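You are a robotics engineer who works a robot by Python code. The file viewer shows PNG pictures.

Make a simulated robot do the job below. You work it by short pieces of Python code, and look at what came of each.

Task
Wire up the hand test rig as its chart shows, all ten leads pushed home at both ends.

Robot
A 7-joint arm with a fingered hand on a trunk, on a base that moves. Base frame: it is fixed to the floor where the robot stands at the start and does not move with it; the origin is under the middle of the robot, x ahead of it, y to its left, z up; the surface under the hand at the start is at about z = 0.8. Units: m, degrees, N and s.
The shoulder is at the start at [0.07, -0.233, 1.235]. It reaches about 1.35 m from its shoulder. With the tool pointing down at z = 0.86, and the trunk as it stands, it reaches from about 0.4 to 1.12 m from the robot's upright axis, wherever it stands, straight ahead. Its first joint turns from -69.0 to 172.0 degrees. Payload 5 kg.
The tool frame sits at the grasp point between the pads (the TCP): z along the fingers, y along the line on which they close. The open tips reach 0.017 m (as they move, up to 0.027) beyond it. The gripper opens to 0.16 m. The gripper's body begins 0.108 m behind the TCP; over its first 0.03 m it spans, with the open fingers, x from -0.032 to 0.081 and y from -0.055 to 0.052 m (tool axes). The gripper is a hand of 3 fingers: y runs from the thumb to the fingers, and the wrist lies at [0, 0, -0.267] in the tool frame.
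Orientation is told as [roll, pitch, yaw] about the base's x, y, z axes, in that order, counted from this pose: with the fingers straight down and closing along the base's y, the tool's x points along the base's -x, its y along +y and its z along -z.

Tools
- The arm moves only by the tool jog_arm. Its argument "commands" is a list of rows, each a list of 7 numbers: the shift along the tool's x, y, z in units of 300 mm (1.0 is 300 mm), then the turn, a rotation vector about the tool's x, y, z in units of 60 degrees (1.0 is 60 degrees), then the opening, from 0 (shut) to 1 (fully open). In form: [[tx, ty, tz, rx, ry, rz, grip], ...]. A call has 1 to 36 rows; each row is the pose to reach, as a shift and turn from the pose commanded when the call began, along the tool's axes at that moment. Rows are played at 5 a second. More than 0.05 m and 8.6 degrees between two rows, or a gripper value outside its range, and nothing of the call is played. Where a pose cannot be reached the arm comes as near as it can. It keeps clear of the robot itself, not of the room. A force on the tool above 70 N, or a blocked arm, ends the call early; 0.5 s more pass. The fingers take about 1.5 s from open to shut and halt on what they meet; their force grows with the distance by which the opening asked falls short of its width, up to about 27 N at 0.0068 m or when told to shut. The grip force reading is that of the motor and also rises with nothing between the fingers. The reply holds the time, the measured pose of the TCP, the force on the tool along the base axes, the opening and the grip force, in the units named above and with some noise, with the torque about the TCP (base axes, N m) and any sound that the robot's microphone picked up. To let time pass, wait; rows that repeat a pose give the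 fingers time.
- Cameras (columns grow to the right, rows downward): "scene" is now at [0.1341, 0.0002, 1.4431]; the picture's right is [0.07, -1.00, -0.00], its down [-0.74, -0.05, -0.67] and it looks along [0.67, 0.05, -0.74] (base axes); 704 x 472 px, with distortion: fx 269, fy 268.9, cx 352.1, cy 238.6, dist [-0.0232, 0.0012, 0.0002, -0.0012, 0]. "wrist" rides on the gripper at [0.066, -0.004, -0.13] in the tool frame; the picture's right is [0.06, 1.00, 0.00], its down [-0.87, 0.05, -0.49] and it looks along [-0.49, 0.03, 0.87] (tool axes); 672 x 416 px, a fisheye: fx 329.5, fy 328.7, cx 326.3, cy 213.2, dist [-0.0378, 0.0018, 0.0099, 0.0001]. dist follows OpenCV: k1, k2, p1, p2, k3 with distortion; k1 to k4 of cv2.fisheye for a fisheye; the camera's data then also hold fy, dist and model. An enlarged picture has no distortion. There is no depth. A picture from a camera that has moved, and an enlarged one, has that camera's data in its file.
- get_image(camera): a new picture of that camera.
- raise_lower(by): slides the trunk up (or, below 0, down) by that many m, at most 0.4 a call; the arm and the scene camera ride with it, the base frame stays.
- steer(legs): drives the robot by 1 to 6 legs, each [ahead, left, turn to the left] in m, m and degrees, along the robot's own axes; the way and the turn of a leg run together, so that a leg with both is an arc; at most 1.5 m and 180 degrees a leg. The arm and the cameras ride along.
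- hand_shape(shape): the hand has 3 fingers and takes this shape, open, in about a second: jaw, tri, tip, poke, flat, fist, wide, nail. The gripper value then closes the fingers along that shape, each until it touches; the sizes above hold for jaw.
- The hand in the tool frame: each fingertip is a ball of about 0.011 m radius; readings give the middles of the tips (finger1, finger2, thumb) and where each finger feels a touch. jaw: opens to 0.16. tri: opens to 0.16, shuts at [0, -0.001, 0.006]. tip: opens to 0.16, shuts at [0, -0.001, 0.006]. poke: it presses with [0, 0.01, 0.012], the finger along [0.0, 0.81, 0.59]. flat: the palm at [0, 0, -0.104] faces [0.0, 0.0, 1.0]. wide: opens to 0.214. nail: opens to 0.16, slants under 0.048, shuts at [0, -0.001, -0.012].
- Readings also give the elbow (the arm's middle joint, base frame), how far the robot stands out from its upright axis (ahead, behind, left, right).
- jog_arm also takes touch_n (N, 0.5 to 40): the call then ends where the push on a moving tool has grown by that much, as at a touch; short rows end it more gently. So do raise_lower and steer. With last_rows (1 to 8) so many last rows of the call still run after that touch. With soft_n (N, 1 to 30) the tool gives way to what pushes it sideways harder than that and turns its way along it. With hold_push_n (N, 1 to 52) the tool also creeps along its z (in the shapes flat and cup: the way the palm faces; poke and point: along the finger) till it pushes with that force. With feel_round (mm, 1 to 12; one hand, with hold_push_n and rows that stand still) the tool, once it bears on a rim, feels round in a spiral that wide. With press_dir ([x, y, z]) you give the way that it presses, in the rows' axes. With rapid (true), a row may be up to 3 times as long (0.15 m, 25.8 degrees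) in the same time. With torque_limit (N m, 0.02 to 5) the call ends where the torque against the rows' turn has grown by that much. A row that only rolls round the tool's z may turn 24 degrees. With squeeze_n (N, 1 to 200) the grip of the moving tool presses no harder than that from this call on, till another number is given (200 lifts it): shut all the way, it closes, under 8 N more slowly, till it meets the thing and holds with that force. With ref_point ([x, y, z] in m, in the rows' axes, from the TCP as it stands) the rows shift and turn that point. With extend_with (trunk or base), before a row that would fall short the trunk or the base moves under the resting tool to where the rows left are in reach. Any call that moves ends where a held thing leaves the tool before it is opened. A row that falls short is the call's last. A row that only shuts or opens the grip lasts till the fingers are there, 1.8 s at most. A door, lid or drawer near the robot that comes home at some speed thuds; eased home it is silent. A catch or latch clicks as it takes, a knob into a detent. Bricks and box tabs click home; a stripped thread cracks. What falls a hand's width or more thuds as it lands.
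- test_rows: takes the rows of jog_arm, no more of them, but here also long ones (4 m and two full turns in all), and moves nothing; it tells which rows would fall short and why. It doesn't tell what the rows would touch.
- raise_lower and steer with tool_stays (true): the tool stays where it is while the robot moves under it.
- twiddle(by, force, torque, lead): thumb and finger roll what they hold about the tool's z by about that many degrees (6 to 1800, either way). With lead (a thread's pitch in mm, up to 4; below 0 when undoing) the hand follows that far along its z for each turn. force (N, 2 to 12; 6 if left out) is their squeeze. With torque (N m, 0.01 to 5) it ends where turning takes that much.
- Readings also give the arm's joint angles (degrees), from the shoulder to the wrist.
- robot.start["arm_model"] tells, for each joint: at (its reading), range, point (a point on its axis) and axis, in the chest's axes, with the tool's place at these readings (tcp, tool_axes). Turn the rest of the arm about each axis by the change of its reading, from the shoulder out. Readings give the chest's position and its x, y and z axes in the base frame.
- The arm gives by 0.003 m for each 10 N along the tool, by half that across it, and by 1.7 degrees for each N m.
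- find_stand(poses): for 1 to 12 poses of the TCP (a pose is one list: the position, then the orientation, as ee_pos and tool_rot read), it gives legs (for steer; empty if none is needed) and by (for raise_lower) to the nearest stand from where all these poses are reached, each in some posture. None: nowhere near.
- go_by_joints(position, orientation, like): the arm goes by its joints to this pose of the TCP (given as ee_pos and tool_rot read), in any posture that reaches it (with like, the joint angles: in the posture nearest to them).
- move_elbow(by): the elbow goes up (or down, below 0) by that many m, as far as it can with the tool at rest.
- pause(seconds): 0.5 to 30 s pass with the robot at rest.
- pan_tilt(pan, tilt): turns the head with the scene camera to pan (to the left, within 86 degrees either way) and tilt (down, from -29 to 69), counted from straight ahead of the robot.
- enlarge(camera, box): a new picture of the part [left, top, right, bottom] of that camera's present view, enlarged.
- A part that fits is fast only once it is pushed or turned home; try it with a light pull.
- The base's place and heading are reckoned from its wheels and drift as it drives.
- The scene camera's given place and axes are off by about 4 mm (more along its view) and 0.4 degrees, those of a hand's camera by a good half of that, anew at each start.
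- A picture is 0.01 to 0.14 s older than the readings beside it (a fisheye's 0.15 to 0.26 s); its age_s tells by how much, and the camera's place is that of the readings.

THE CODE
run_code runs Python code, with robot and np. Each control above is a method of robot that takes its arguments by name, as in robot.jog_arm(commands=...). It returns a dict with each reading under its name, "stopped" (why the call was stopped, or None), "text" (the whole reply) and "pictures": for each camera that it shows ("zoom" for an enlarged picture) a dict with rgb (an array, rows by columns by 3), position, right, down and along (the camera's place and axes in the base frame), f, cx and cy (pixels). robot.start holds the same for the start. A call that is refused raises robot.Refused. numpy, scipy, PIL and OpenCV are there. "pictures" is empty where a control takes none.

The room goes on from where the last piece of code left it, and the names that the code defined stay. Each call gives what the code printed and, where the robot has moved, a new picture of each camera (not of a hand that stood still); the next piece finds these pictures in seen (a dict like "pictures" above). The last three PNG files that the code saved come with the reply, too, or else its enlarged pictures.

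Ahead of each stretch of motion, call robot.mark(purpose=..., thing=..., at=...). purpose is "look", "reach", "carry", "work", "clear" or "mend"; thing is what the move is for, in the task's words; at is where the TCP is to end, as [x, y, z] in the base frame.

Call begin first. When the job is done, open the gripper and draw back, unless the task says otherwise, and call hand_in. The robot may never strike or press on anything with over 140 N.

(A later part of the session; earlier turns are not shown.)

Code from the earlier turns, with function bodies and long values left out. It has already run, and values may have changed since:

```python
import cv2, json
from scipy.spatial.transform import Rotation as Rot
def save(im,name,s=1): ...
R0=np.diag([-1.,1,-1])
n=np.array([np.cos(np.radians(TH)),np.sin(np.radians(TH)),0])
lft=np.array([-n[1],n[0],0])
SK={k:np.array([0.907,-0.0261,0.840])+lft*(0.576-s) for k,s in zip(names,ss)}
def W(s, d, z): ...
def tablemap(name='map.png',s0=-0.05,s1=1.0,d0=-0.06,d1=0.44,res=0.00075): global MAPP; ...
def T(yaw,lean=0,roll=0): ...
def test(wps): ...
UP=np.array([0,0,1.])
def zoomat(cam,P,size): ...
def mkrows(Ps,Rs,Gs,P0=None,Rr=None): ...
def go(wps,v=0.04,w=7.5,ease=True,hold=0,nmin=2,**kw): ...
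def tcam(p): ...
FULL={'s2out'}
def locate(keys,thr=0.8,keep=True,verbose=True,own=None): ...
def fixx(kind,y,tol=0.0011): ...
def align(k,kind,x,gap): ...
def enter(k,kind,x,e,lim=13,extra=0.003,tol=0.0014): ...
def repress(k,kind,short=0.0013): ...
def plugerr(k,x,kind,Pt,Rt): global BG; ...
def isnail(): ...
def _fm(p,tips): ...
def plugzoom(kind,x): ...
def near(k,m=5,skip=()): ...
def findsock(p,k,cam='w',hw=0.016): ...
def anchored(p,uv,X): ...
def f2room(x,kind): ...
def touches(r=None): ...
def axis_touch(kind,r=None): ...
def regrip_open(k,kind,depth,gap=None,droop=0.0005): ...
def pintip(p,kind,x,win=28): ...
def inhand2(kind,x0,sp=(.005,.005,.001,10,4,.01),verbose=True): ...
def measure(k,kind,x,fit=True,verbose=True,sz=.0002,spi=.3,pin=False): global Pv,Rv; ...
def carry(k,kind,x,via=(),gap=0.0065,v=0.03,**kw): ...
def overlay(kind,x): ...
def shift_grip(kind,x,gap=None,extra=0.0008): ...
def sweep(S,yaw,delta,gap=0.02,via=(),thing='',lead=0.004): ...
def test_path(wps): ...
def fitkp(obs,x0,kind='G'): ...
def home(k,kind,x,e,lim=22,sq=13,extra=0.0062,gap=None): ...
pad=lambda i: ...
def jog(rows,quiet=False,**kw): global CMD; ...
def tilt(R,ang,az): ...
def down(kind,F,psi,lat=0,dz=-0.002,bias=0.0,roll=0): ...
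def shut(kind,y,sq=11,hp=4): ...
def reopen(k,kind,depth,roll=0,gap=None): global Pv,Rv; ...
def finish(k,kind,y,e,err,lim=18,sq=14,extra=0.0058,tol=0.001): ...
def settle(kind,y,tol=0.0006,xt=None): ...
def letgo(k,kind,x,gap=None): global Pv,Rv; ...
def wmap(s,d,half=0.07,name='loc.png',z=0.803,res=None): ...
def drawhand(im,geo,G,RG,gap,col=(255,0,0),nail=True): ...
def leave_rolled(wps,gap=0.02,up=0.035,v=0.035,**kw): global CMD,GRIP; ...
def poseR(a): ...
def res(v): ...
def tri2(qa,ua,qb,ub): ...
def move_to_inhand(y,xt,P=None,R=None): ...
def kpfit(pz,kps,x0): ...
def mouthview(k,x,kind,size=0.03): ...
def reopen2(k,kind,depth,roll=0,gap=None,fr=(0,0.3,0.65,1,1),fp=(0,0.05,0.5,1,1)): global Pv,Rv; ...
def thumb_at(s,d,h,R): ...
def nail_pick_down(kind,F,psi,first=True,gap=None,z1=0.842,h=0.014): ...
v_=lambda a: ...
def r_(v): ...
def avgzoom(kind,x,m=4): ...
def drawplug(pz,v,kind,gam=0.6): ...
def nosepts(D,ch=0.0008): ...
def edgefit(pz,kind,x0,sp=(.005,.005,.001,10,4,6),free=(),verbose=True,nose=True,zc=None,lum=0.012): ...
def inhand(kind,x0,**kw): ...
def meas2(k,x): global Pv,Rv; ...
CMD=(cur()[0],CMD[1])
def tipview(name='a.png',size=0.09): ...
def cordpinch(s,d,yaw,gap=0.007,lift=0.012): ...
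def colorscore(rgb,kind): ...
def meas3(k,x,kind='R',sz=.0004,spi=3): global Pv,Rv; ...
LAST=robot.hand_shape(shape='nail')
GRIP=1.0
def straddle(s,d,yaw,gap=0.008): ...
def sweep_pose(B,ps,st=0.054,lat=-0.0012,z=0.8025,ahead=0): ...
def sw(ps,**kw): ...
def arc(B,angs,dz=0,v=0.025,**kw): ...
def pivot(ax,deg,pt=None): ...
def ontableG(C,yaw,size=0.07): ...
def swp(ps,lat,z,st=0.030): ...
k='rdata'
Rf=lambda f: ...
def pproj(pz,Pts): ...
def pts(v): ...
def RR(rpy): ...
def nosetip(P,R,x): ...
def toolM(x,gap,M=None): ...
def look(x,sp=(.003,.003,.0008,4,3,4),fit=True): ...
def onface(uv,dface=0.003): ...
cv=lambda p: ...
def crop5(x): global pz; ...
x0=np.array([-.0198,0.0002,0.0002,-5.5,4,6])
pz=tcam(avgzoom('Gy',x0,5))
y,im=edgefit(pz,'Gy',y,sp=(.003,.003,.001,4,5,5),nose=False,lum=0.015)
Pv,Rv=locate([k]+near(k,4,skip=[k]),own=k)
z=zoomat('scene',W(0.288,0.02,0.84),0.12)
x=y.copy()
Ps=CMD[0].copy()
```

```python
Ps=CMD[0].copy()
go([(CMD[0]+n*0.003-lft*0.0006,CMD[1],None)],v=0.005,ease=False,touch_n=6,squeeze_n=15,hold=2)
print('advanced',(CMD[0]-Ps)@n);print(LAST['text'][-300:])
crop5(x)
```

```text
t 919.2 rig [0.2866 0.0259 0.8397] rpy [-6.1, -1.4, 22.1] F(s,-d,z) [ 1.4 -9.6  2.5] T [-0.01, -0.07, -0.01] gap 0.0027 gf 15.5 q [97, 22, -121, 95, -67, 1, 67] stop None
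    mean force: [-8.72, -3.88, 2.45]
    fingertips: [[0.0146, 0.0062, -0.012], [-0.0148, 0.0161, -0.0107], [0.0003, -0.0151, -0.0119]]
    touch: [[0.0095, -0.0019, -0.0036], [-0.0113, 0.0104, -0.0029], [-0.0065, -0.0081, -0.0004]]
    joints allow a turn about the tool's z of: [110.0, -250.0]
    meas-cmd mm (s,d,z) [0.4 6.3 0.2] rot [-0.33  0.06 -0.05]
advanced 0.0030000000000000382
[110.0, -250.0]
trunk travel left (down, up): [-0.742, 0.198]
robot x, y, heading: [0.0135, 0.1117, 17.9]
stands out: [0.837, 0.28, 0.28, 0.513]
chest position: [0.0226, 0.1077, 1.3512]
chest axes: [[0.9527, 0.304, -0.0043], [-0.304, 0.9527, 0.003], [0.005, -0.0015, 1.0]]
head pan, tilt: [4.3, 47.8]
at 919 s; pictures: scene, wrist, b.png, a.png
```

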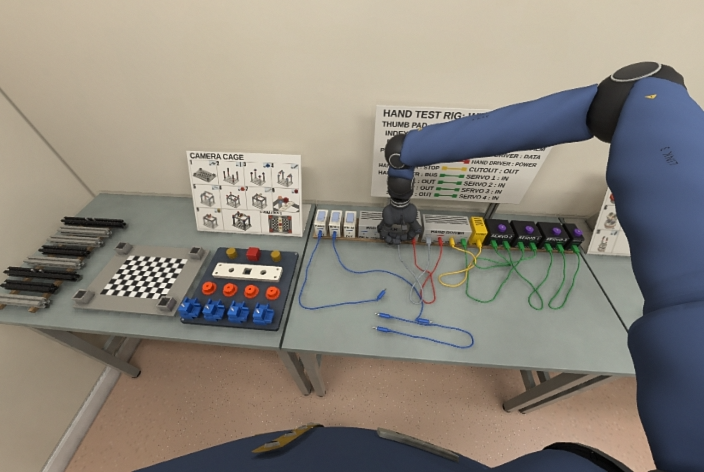

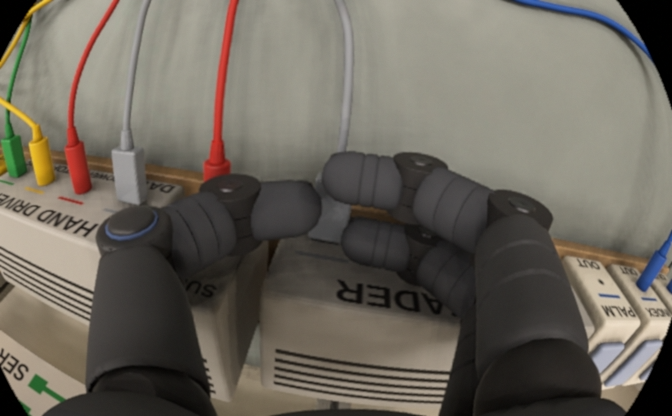

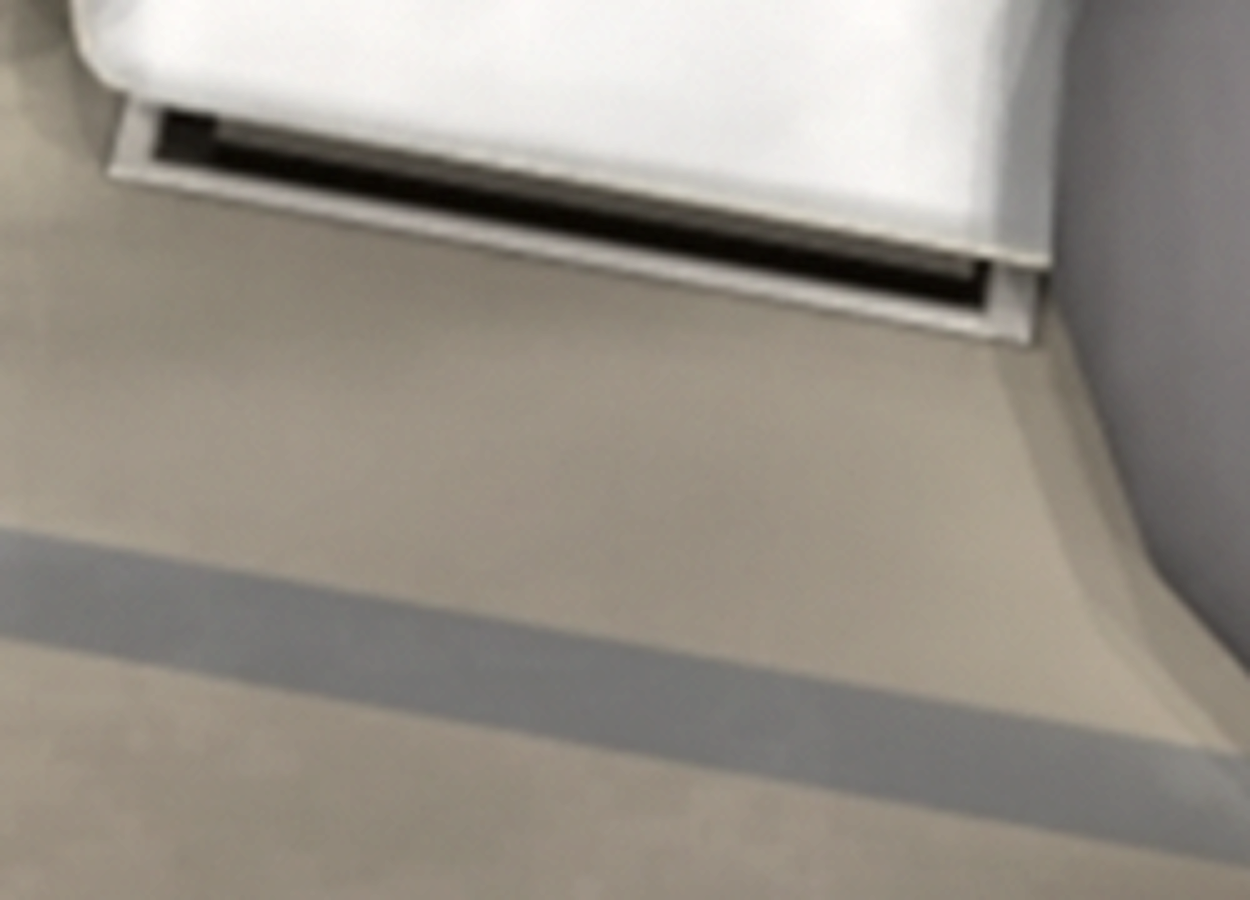

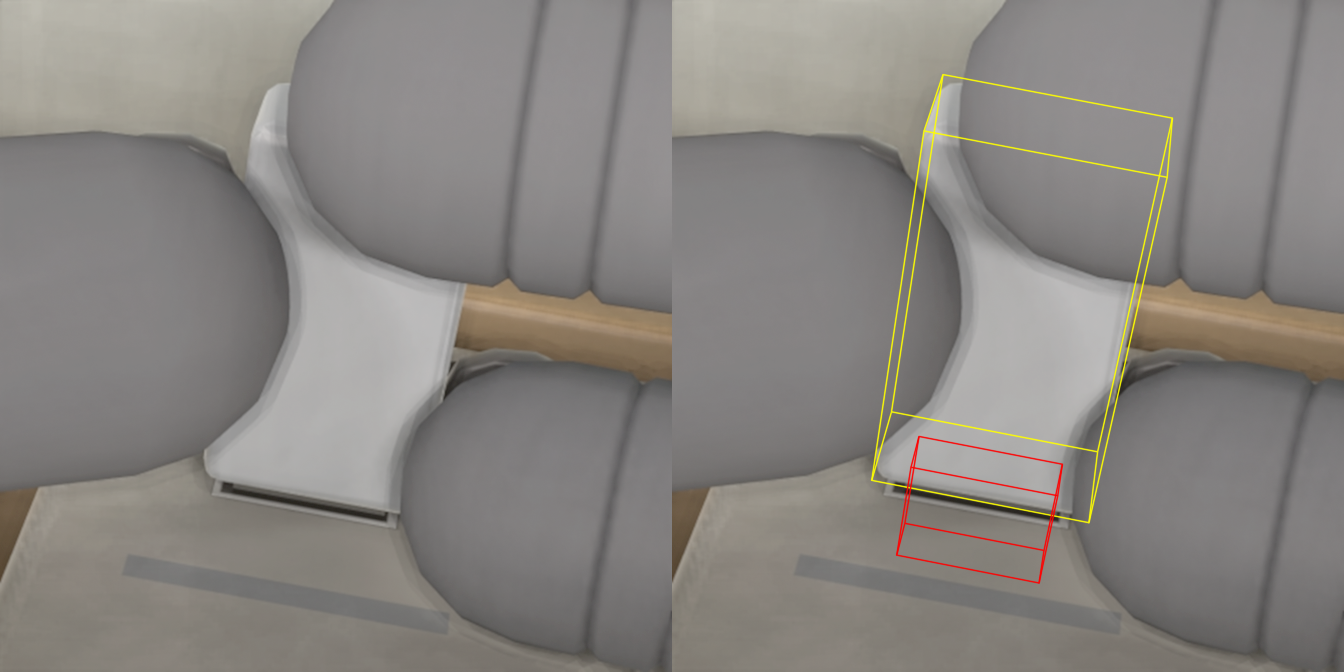

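```python
Ps=CMD[0].copy()
go([(CMD[0]+n*0.0032-lft*0.0004,CMD[1],None)],v=0.005,ease=False,touch_n=7,hold=2)
print('advanced',(CMD[0]-Ps)@n);print([l for l in LAST['text'].split('\n') if 'heard' in l or 'sound' in l])
crop5(x)
```

```text
t 920.4 rig [0.2867 0.0242 0.8388] rpy [-5.9, -1.4, 22.4] F(s,-d,z) [ 0.  -2.2  2.4] T [0.04, -0.05, 0.07] gap 0.0018 gf 14.9 q [97, 22, -121, 95, -67, 0, 67] stop stopped in row 3: the force on the tool changed by as much as was asked; the commanded pose now lies on the row's line, as far along as the tool got
    fingertips: [[0.0149, 0.0037, -0.0152], [-0.0148, 0.0161, -0.0107], [0.0003, -0.0151, -0.0119]]
    touch: [-, [-0.0126, 0.0113, -0.0032], [-0.008, -0.0069, -0.0002]]
    joints allow a turn about the tool's z of: [110.0, -250.0]
    heard: snap
    stopped in row 3: the force on the tool changed by as much as was asked; the commanded pose now lies on the row's line, as far along as the tool got
    meas-cmd mm (s,d,z) [ 0.9  0.1 -0.7] rot [-0.14  0.14  0.26]
advanced -0.004458744194643727
['heard: snap']
at 920 s; pictures: scene, wrist, b.png, a.png
```

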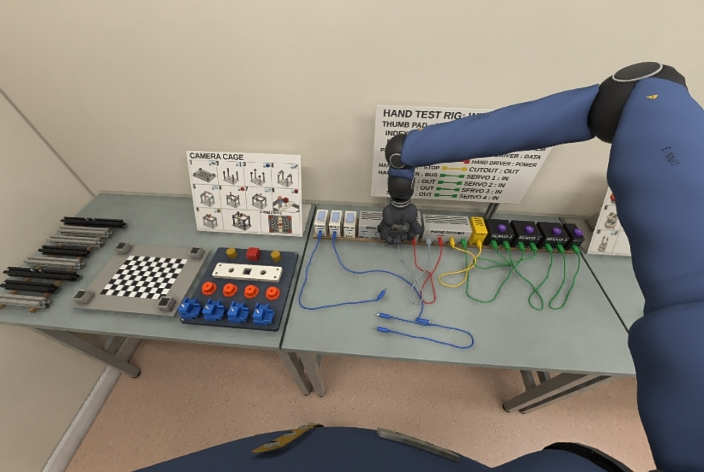

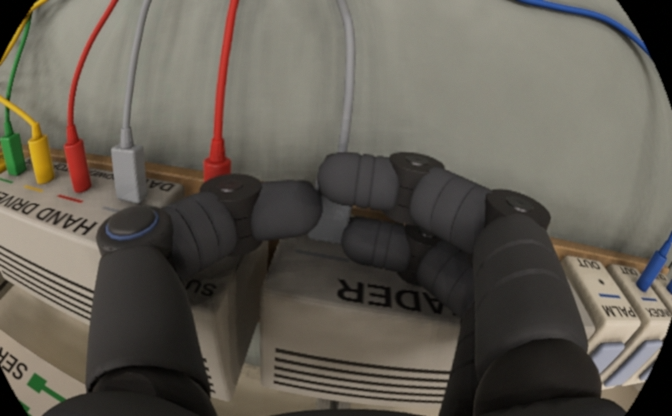

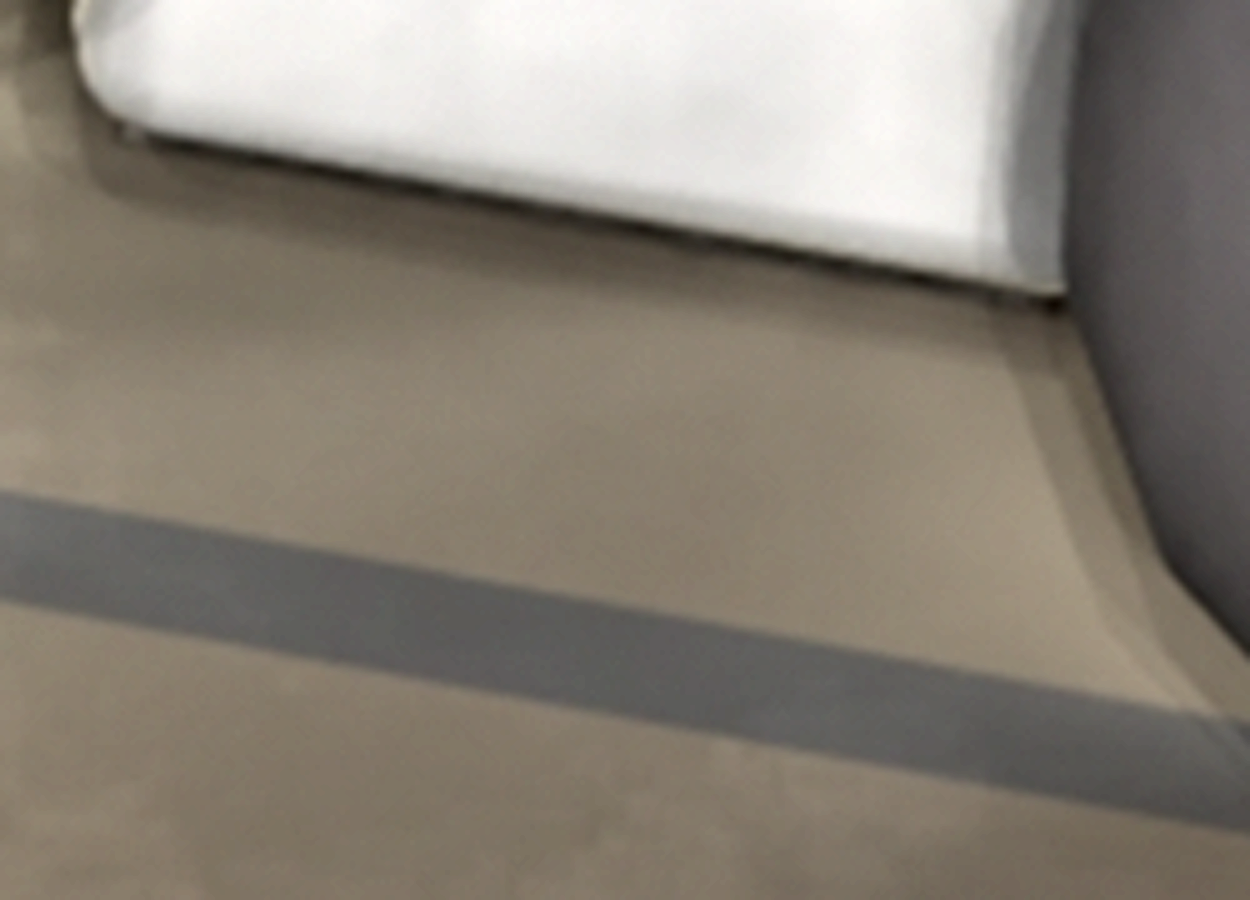

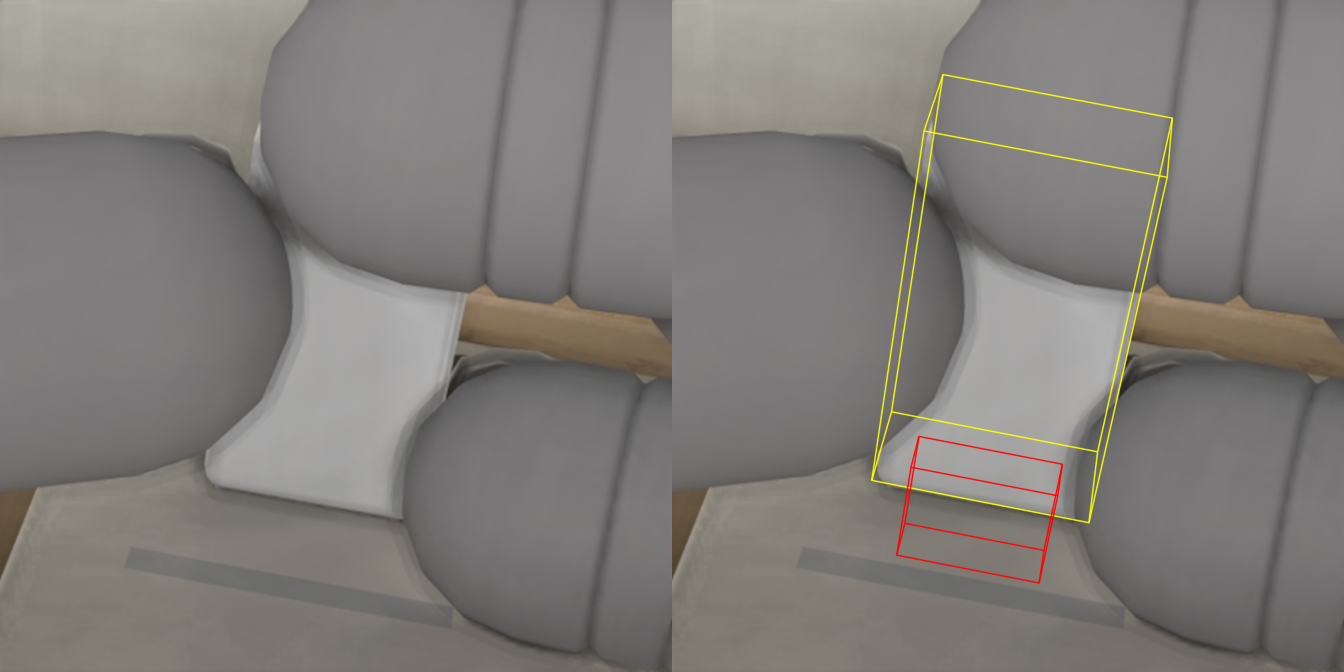

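```python
R=CMD[1];R2=Rot.from_rotvec(n*np.radians(-2.5)).as_matrix()@R
P1=CMD[0]-n*0.0045-UP*0.0035
jog(mkrows([CMD[0]-n*0.0003,CMD[0]-n*0.0003,P1,P1,P1],[R,R,R2,R2,R2],[0.021/.16]*5))
x0=np.array([-.0253,-.0005,-.004,-5,2,8.5])
pz=tcam(avgzoom('Gy',x0,4))
y,im=edgefit(pz,'Gy',x0,sp=(.004,.004,.002,4,3,4),nose=False,lum=0.015)
y,im=edgefit(pz,'Gy',y,sp=(.004,.004,.002,4,3,4),nose=False,lum=0.015)
Pv,Rv=locate([k]+near(k,4,skip=[k]),own=k);plugerr(k,y,'Gy',Pv,Rv)
save(np.hstack([im,drawplug(pz,y,'Gy')[:,672:]]),'a.png')
```

```text
t 922.7 rig [0.2868 0.0278 0.8351] rpy [-8.5, -1.4, 22.5] F(s,-d,z) [-0.5  0.9  0.4] T [0.01, 0.02, 0.03] gap 0.0224 gf 0.0 q [97, 20, -121, 94, -68, 0, 68] stop None
    mean force: [-0.32, -0.23, -0.03]
    fingertips: [[0.0146, 0.0201, -0.0121], [-0.0149, 0.0213, -0.0113], [-0.0002, -0.0235, -0.0135]]
    joints allow a turn about the tool's z of: [110.0, -250.0]
    meas-cmd mm (s,d,z) [ 1.1 -0.8 -0.9] rot [-0.16 -0.1   0.29]
edge fit F mm [-23.74  -0.18  -3.4 ] ypr [-4.5  1.3  7.6] sd [0.1  0.05 0.18 0.1  0.55 0.57] n 276 0 med px 0.26 {}
edge fit F mm [-23.74  -0.18  -3.39] ypr [-4.5  1.3  7.5] sd [0.1  0.05 0.18 0.1  0.55 0.57] n 276 0 med px 0.25 {}
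  seen bar:rdata bar:power palm bar:stop | shift [ 1.1 -1.2  0.1] res 0.6
nose tip off socket (s,gap,z) mm [-0.67 -7.1   1.13] plug ypr [ 0.5 -0.7 -0.9] | body gap if level with socket 0.83
at 923 s; pictures: scene, wrist, a.png
```

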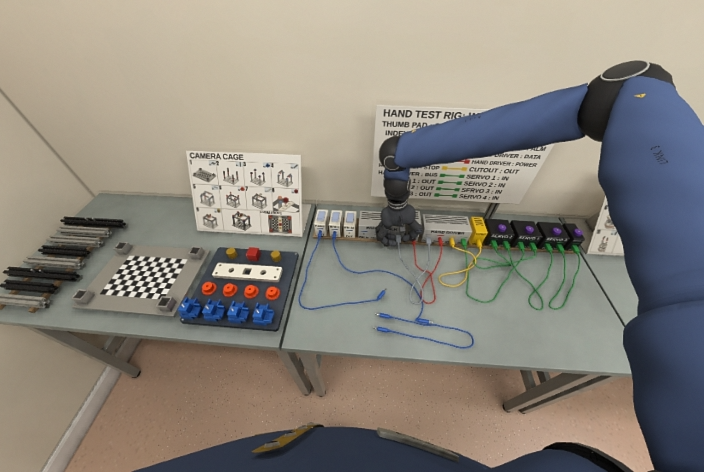

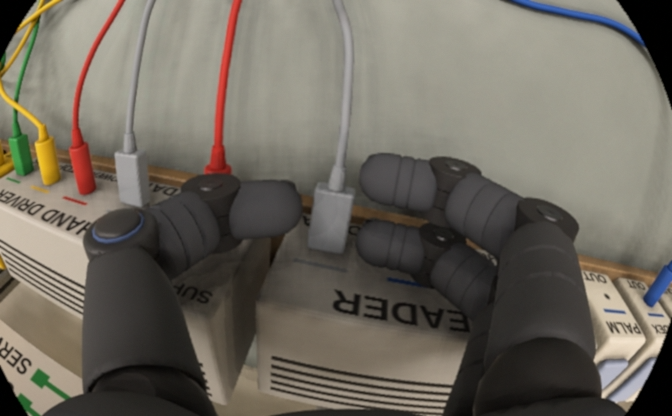

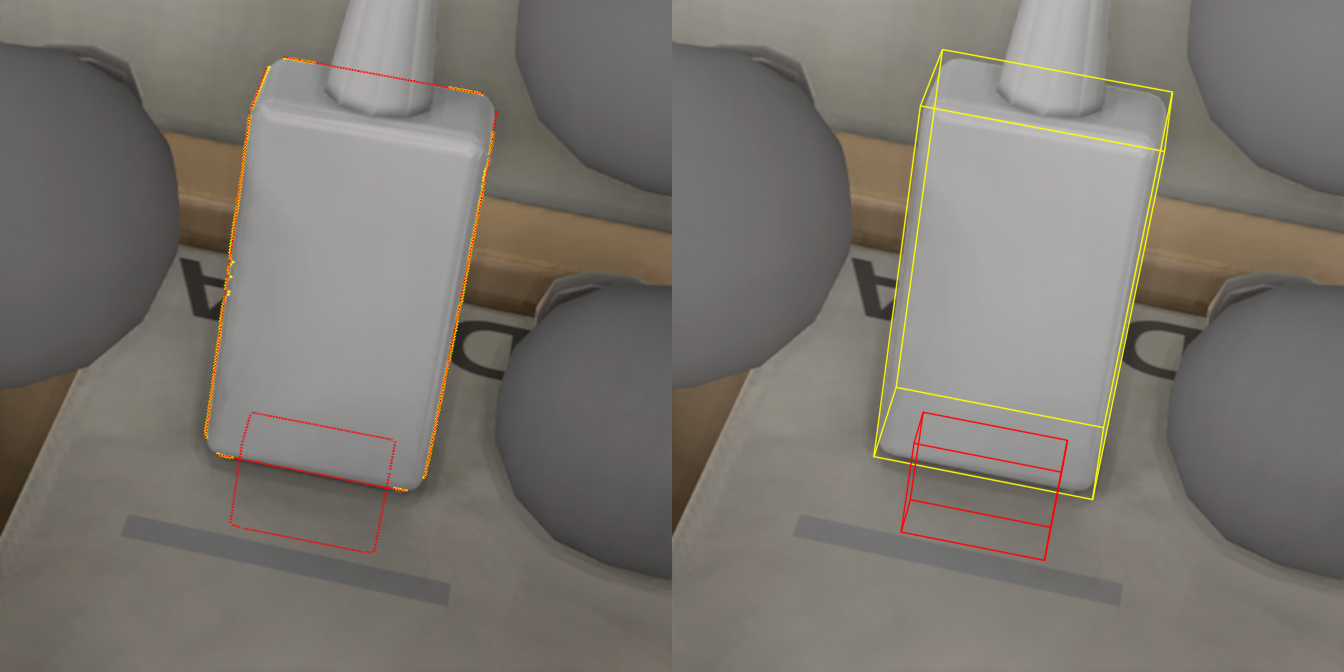

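```python
R=CMD[1];P1=CMD[0]-n*0.0012-UP*0.0012+lft*0.0008
jog(mkrows([P1,P1,P1],[R]*3,[GRIP,0,0]),squeeze_n=13,quiet=True)
go([(CMD[0]+n*0.0085,CMD[1],None)],v=0.005,ease=False,touch_n=14,hold=1)
x=np.array([-.0245,-.001,-.004,-5,1.3,7.5])
y,e=meas2(k,x)
crop5(x)
```

```text
t 925.5 rig [0.2862 0.0254 0.8349] rpy [-8.5, -1.3, 22.5] F(s,-d,z) [ 0.7 -3.5  2. ] T [-0.01, -0.04, 0.0] gap 0.0065 gf 13.2 q [97, 20, -121, 94, -69, 0, 68] stop stopped in row 3: the force on the tool changed by as much as was asked; the commanded pose now lies on the row's line, as far along as the tool got
    fingertips: [[0.0157, 0.0109, -0.0105], [-0.0147, 0.0155, -0.0112], [-0.0003, -0.0175, -0.0137]]
    touch: [[0.0092, 0.0052, -0.003], [-0.0143, 0.0084, -0.0048], [-0.0046, -0.0091, -0.0041]]
    joints allow a turn about the tool's z of: [110.0, -250.0]
    stopped in row 3: the force on the tool changed by as much as was asked; the commanded pose now lies on the row's line, as far along as the tool got
    meas-cmd mm (s,d,z) [1.3 0.  0.1] rot [-0.2  -0.01  0.29]
  seen bar:rdata palm bar:stop | shift [ 2.  -0.3 -0.4] res 0.6
edge fit F mm [-21.99  -1.58  -2.81] ypr [-4.5 -0.4  9.8] sd [0.36 0.1  0.38 0.23 1.57 0.89] n 72 0 med px 0.24 {}
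nose tip off socket (s,gap,z) mm [-0.57 -7.87  0.85] plug ypr [ 0.8 -2.4  1.3] | body gap if level with socket 0.46
at 925 s; pictures: scene, wrist, b.png, a.png
```

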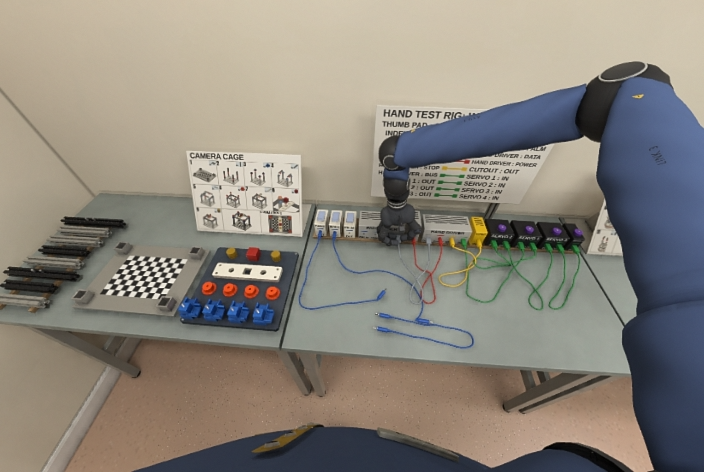

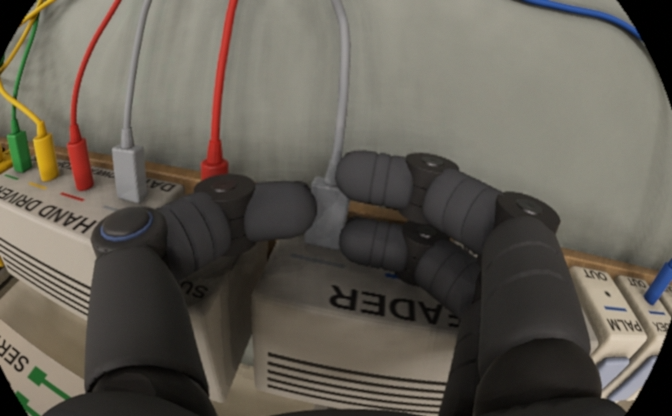

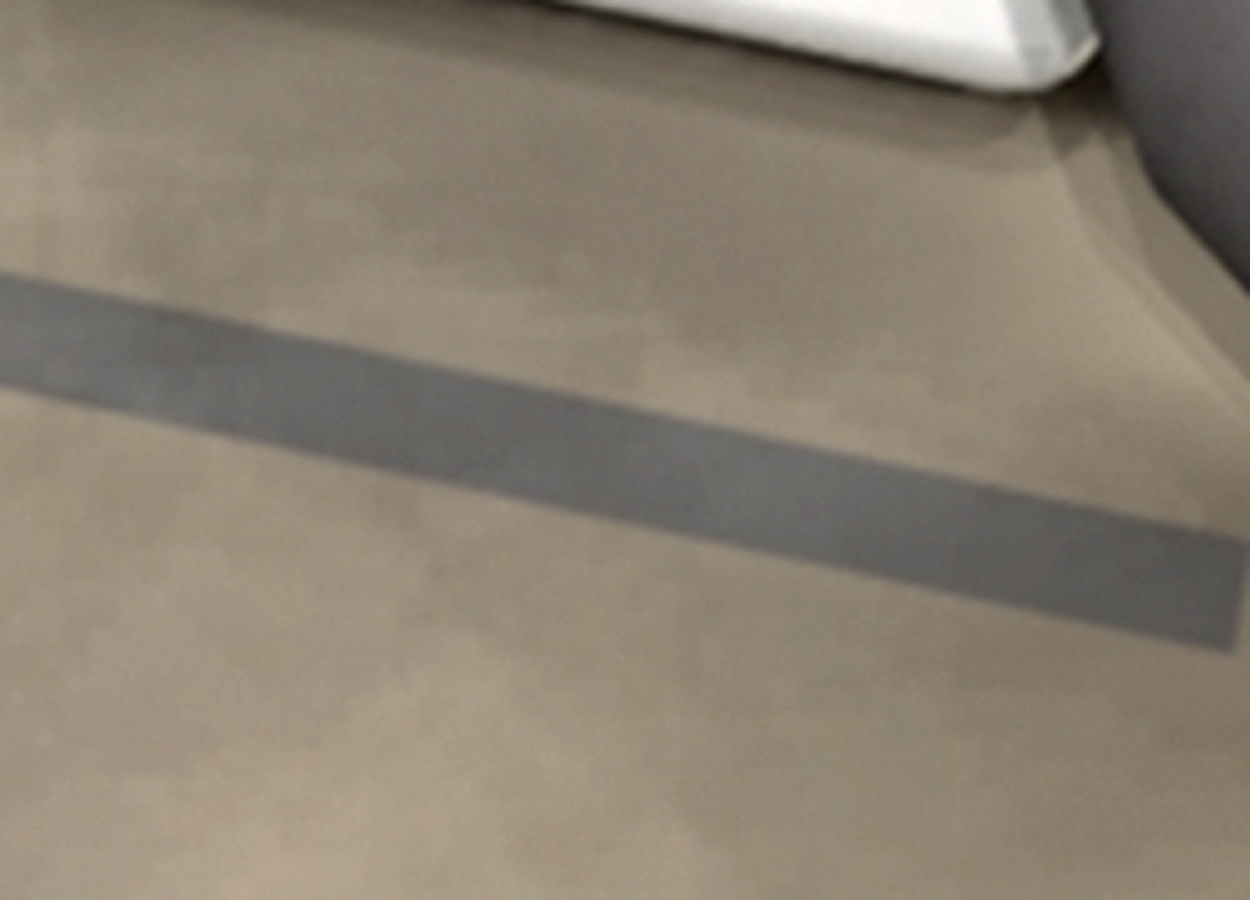

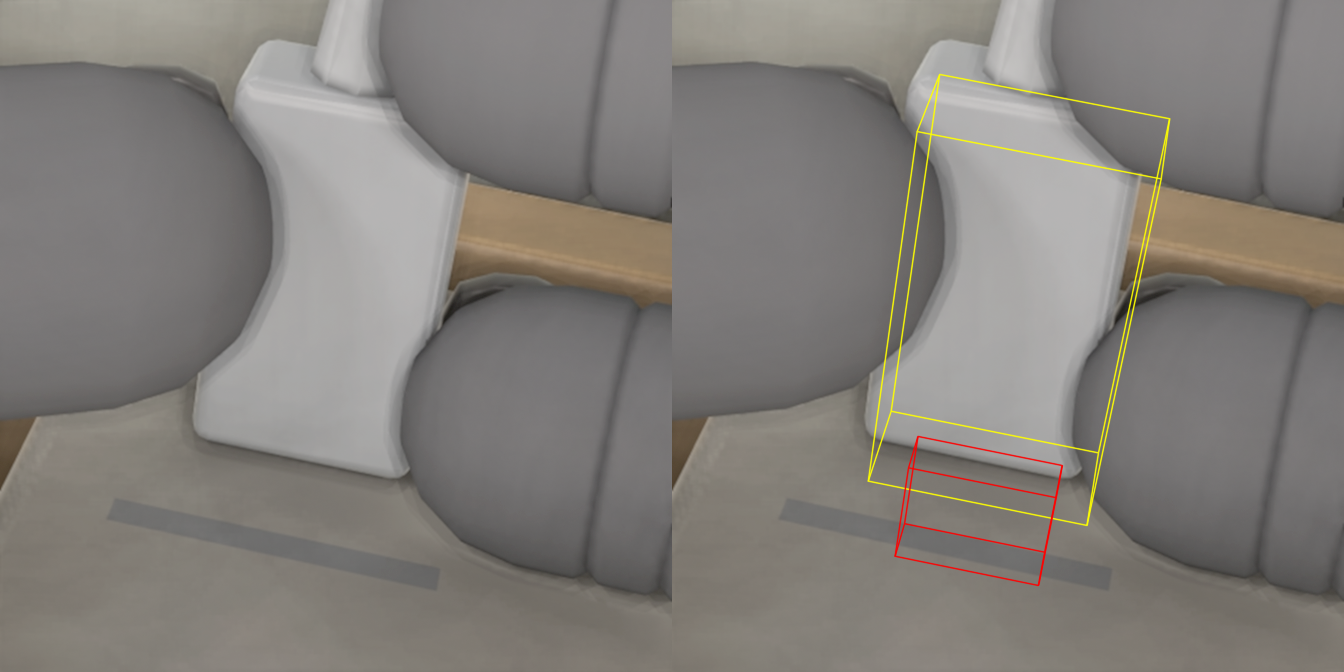

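```python
def seatcheck(kk,kind='Gy'):
    Rw=np.array([n,lft,UP]).T
    x0=np.r_[Rv.T@(SK[kk]-n*0.0005-Pv),Rot.from_matrix(R0.T@Rv.T@Rw).as_euler('ZYX',degrees=True)]
    pz=tcam(avgzoom(kind,x0,4))
    y,im=edgefit(pz,kind,x0,sp=(.003,.003,.002,3,3,3),nose=False,lum=0.015)
    y,im=edgefit(pz,kind,y,sp=(.003,.003,.002,3,3,3),nose=False,lum=0.015)
    plugerr(kk,y,kind,Pv,Rv)
    return im
im1=seatcheck('ddata')
z1=zoomat('scene',SK['ddata']-n*0.012,0.05)['rgb']
save(np.hstack([im1,cv2.resize(z1,(int(704*672/472),672))]),'a.png')
```

```text
edge fit F mm [ -11.61 -106.92   12.46] ypr [-6.6  1.5  5.8] sd [0.23 0.36 0.5  0.45 0.64 1.08] n 177 0 med px 0.27 {}
edge fit F mm [ -11.6  -106.91   12.46] ypr [-6.6  1.6  5.6] sd [0.23 0.36 0.5  0.45 0.64 1.09] n 177 0 med px 0.27 {}
nose tip off socket (s,gap,z) mm [-1.07 -7.18  1.01] plug ypr [-1.6 -0.7 -2.8] | body gap if level with socket 0.86
at 925 s; pictures: a.png
```

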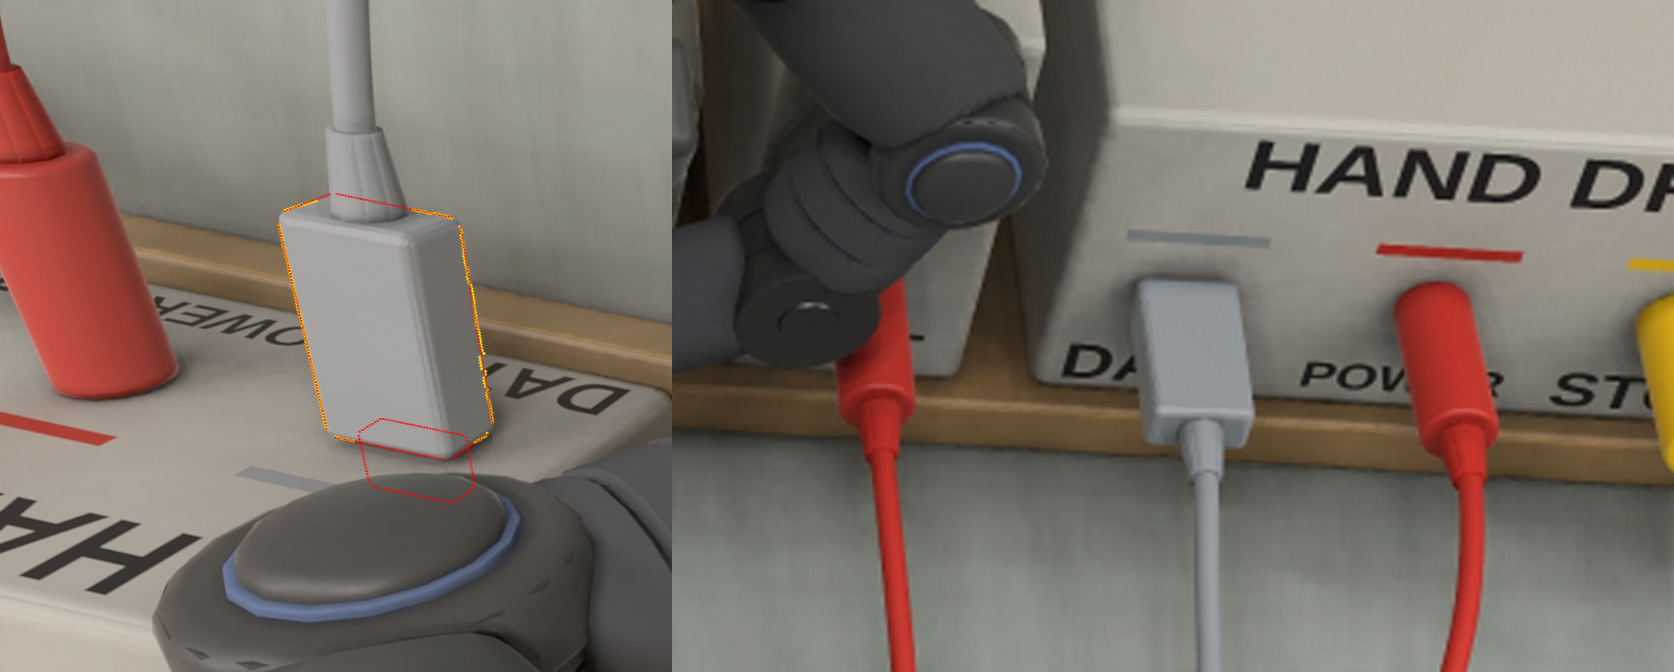

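```python
FULL.add('rdata') if isinstance(FULL,set) else FULL.append('rdata')
tablemap(s0=-0.07,s1=0.62,d0=-0.02,d1=0.44,res=0.0005)
```

```text
at 925 s; pictures: map.png
```

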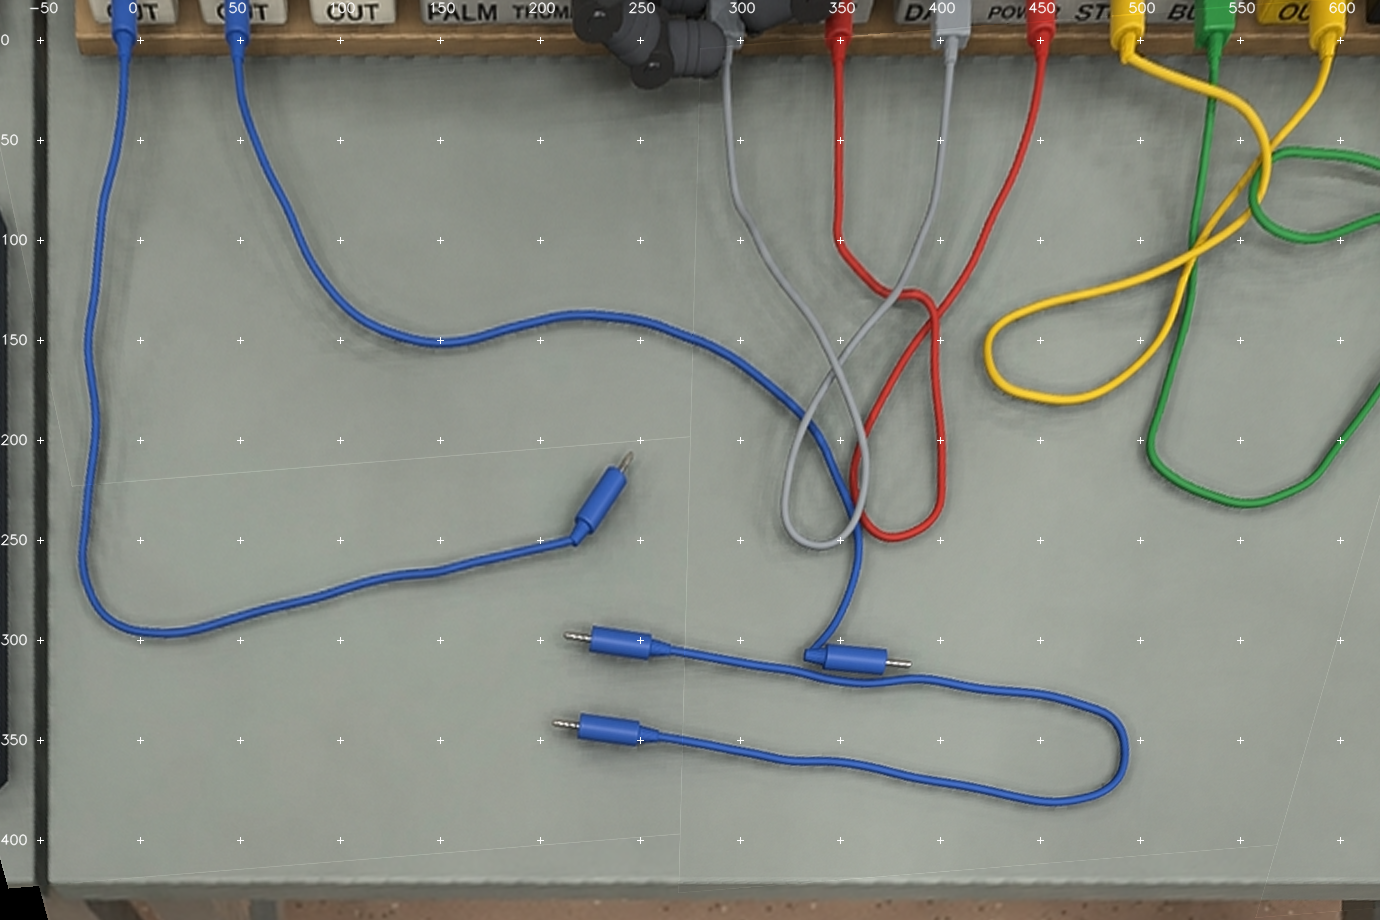

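```python
robot.mark(purpose='clear',thing='grey plug in PAD READER DATA',at=list(W(0.29,0.05,0.885)))
Rg=T(102)
wps=[(W(0.31,0.10,0.89),T(35),0.016,0.06),(W(0.41,0.27,0.875),T(90),0.009,0.09),(W(0.447,0.325,0.835),Rg,0.008,0.05)]
leave_rolled(wps,gap=0.022,up=0.04,v=0.08)
robot.mark(purpose='reach',thing='cord of the third blue lead',at=list(W(0.448,0.326,0.799)))
im,geo=wmap(0.42,0.33,0.1);save(im,'a.png')
```

```text
t 929.9 rig [0.4498 0.3201 0.8364] rpy [-0.2, 0.1, 102.4] F(s,-d,z) [0.7 0.2 0.2] T [0.0, 0.0, 0.02] gap 0.0091 gf 0.1 q [98, 52, -125, 135, -66, -17, -7] stop None
    fingertips: [[0.0148, 0.0143, -0.0117], [-0.015, 0.016, -0.0121], [0.0012, -0.0164, -0.0134]]
    joints allow a turn about the tool's z of: [180.0, -160.0]
    meas-cmd mm (s,d,z) [ 2.8 -4.9  1.4] rot [-0.06 -0.22  0.4 ]
at 930 s; pictures: scene, wrist, a.png
```

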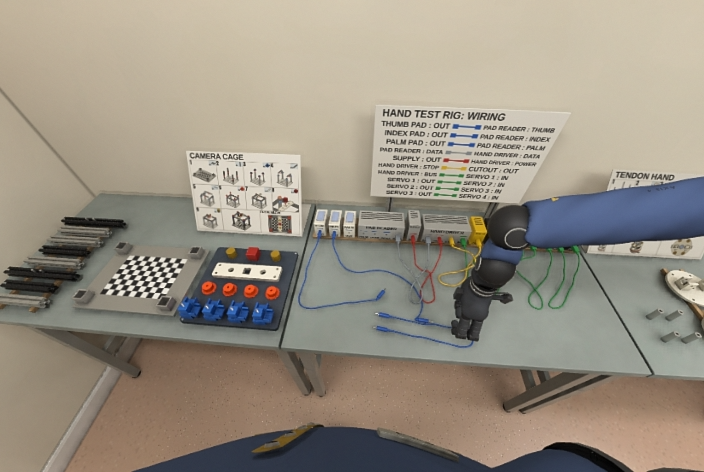

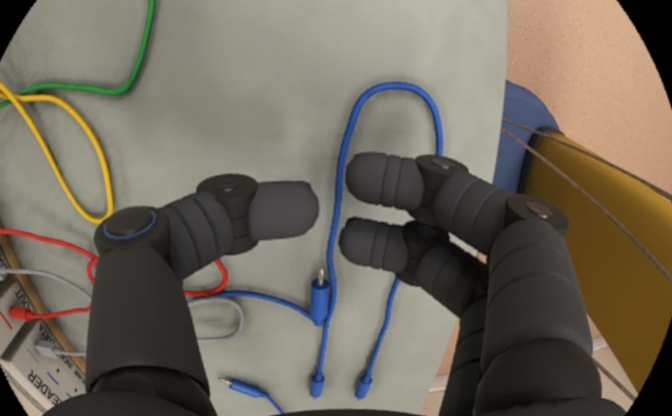

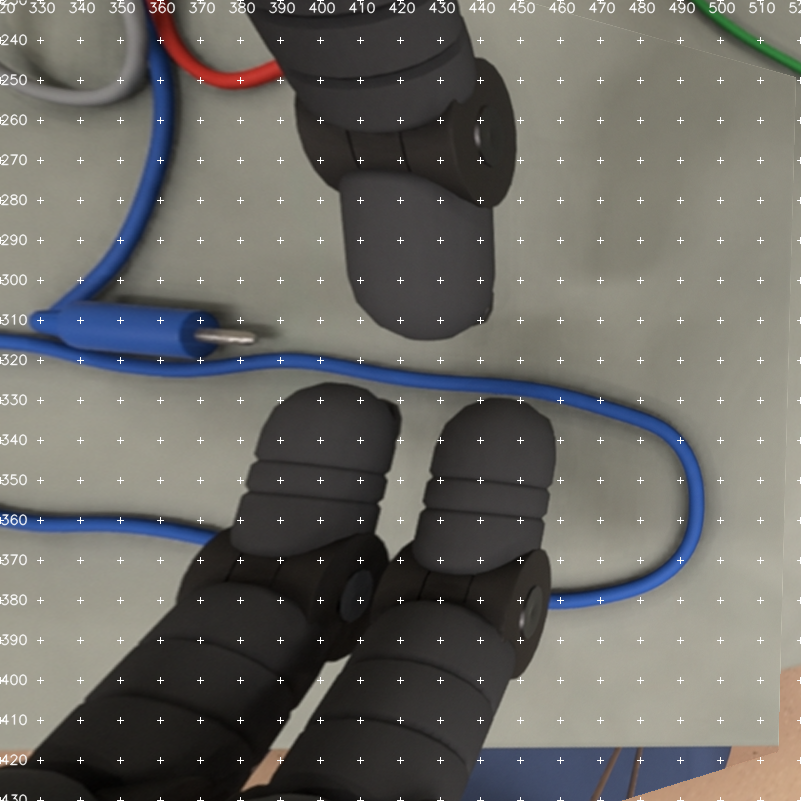

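```python
a=straddle(0.443,0.326,102,0.009);save(a,'a.png')
```

```text
down [0.4432 0.328  0.7989] True
at 932 s; pictures: scene, wrist, a.png
```

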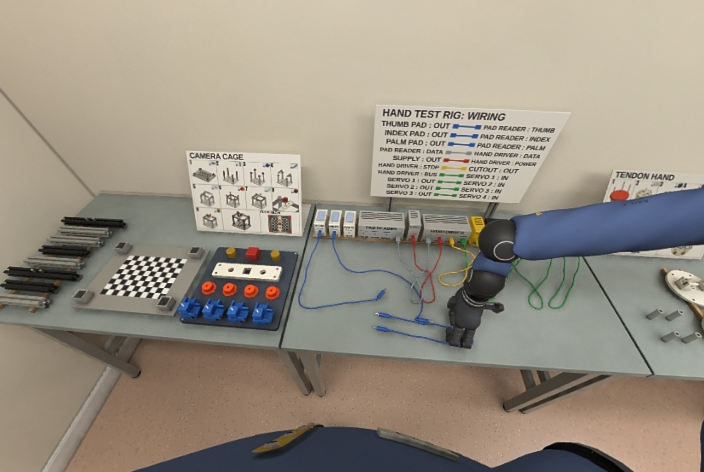

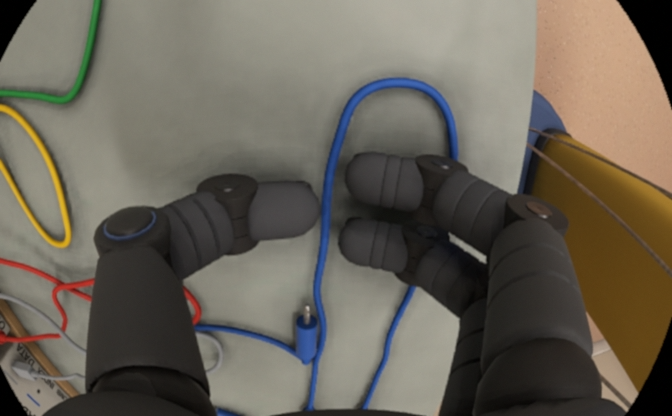

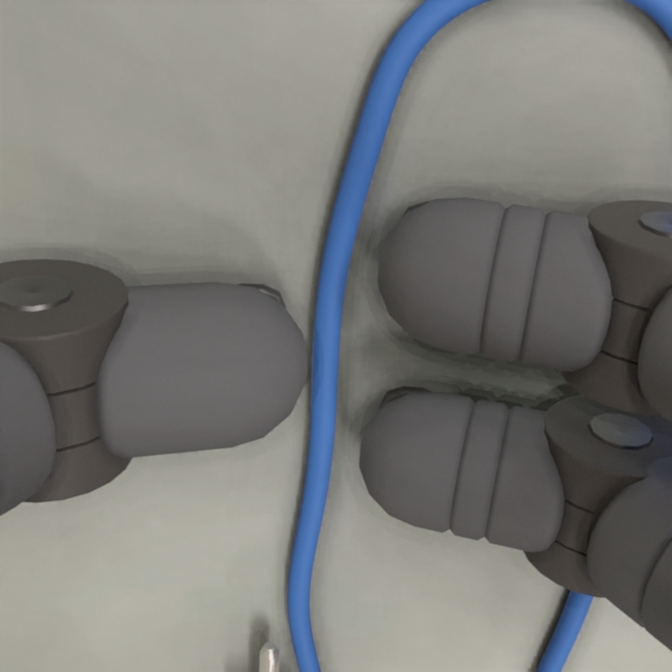

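```python
Pe=CMD[0]-lft*0.29-n*0.006
wps=[(CMD[0]-lft*0.05-n*0.014,CMD[1],None),(CMD[0]-lft*0.16-n*0.012,CMD[1],None),(Pe,CMD[1],None)]
print(test(wps))
jog(mkrows([CMD[0]]*2,[CMD[1]]*2,[0,0]),squeeze_n=8,hold_push_n=2,quiet=True)
robot.mark(purpose='work',thing='third blue lead, dragged clear',at=list(Pe))
wps=[(CMD[0]-lft*0.05-n*0.014,CMD[1],None),(CMD[0]-lft*0.16-n*0.012,CMD[1],None),(CMD[0]-lft*0.29-n*0.006,CMD[1],None)]
go(wps,v=0.055,hold=1,hold_push_n=1.5)
tablemap(s0=0.15,s1=0.95,d0=0.15,d1=0.44,res=0.0006)
```

```text
every row is in reach
fingertips at the last pose, as now bent (base frame): [[0.626, -0.298, 0.814], [0.62, -0.268, 0.814], [0.653, -0.277, 0.815]]
t 935.5 rig [0.7336 0.3355 0.7968] rpy [0.3, -0.1, 101.9] F(s,-d,z) [-0.5 -0.8  1.6] T [0.02, 0.01, -0.02] gap 0.0 gf 7.9 q [95, 84, -122, 120, -66, -13, -51] stop None
    fingertips: [[0.0144, 0.0069, -0.0119], [-0.015, 0.0062, -0.0119], [0.0001, -0.0089, -0.0148]]
    touch: [[0.0135, 0.0039, -0.0052], [-0.0155, 0.0058, -0.0022], -]
    joints allow a turn about the tool's z of: [220.0, -120.0]
    meas-cmd mm (s,d,z) [0. 0. 0.] rot [0. 0. 0.]
at 936 s; pictures: scene, wrist, map.png
```

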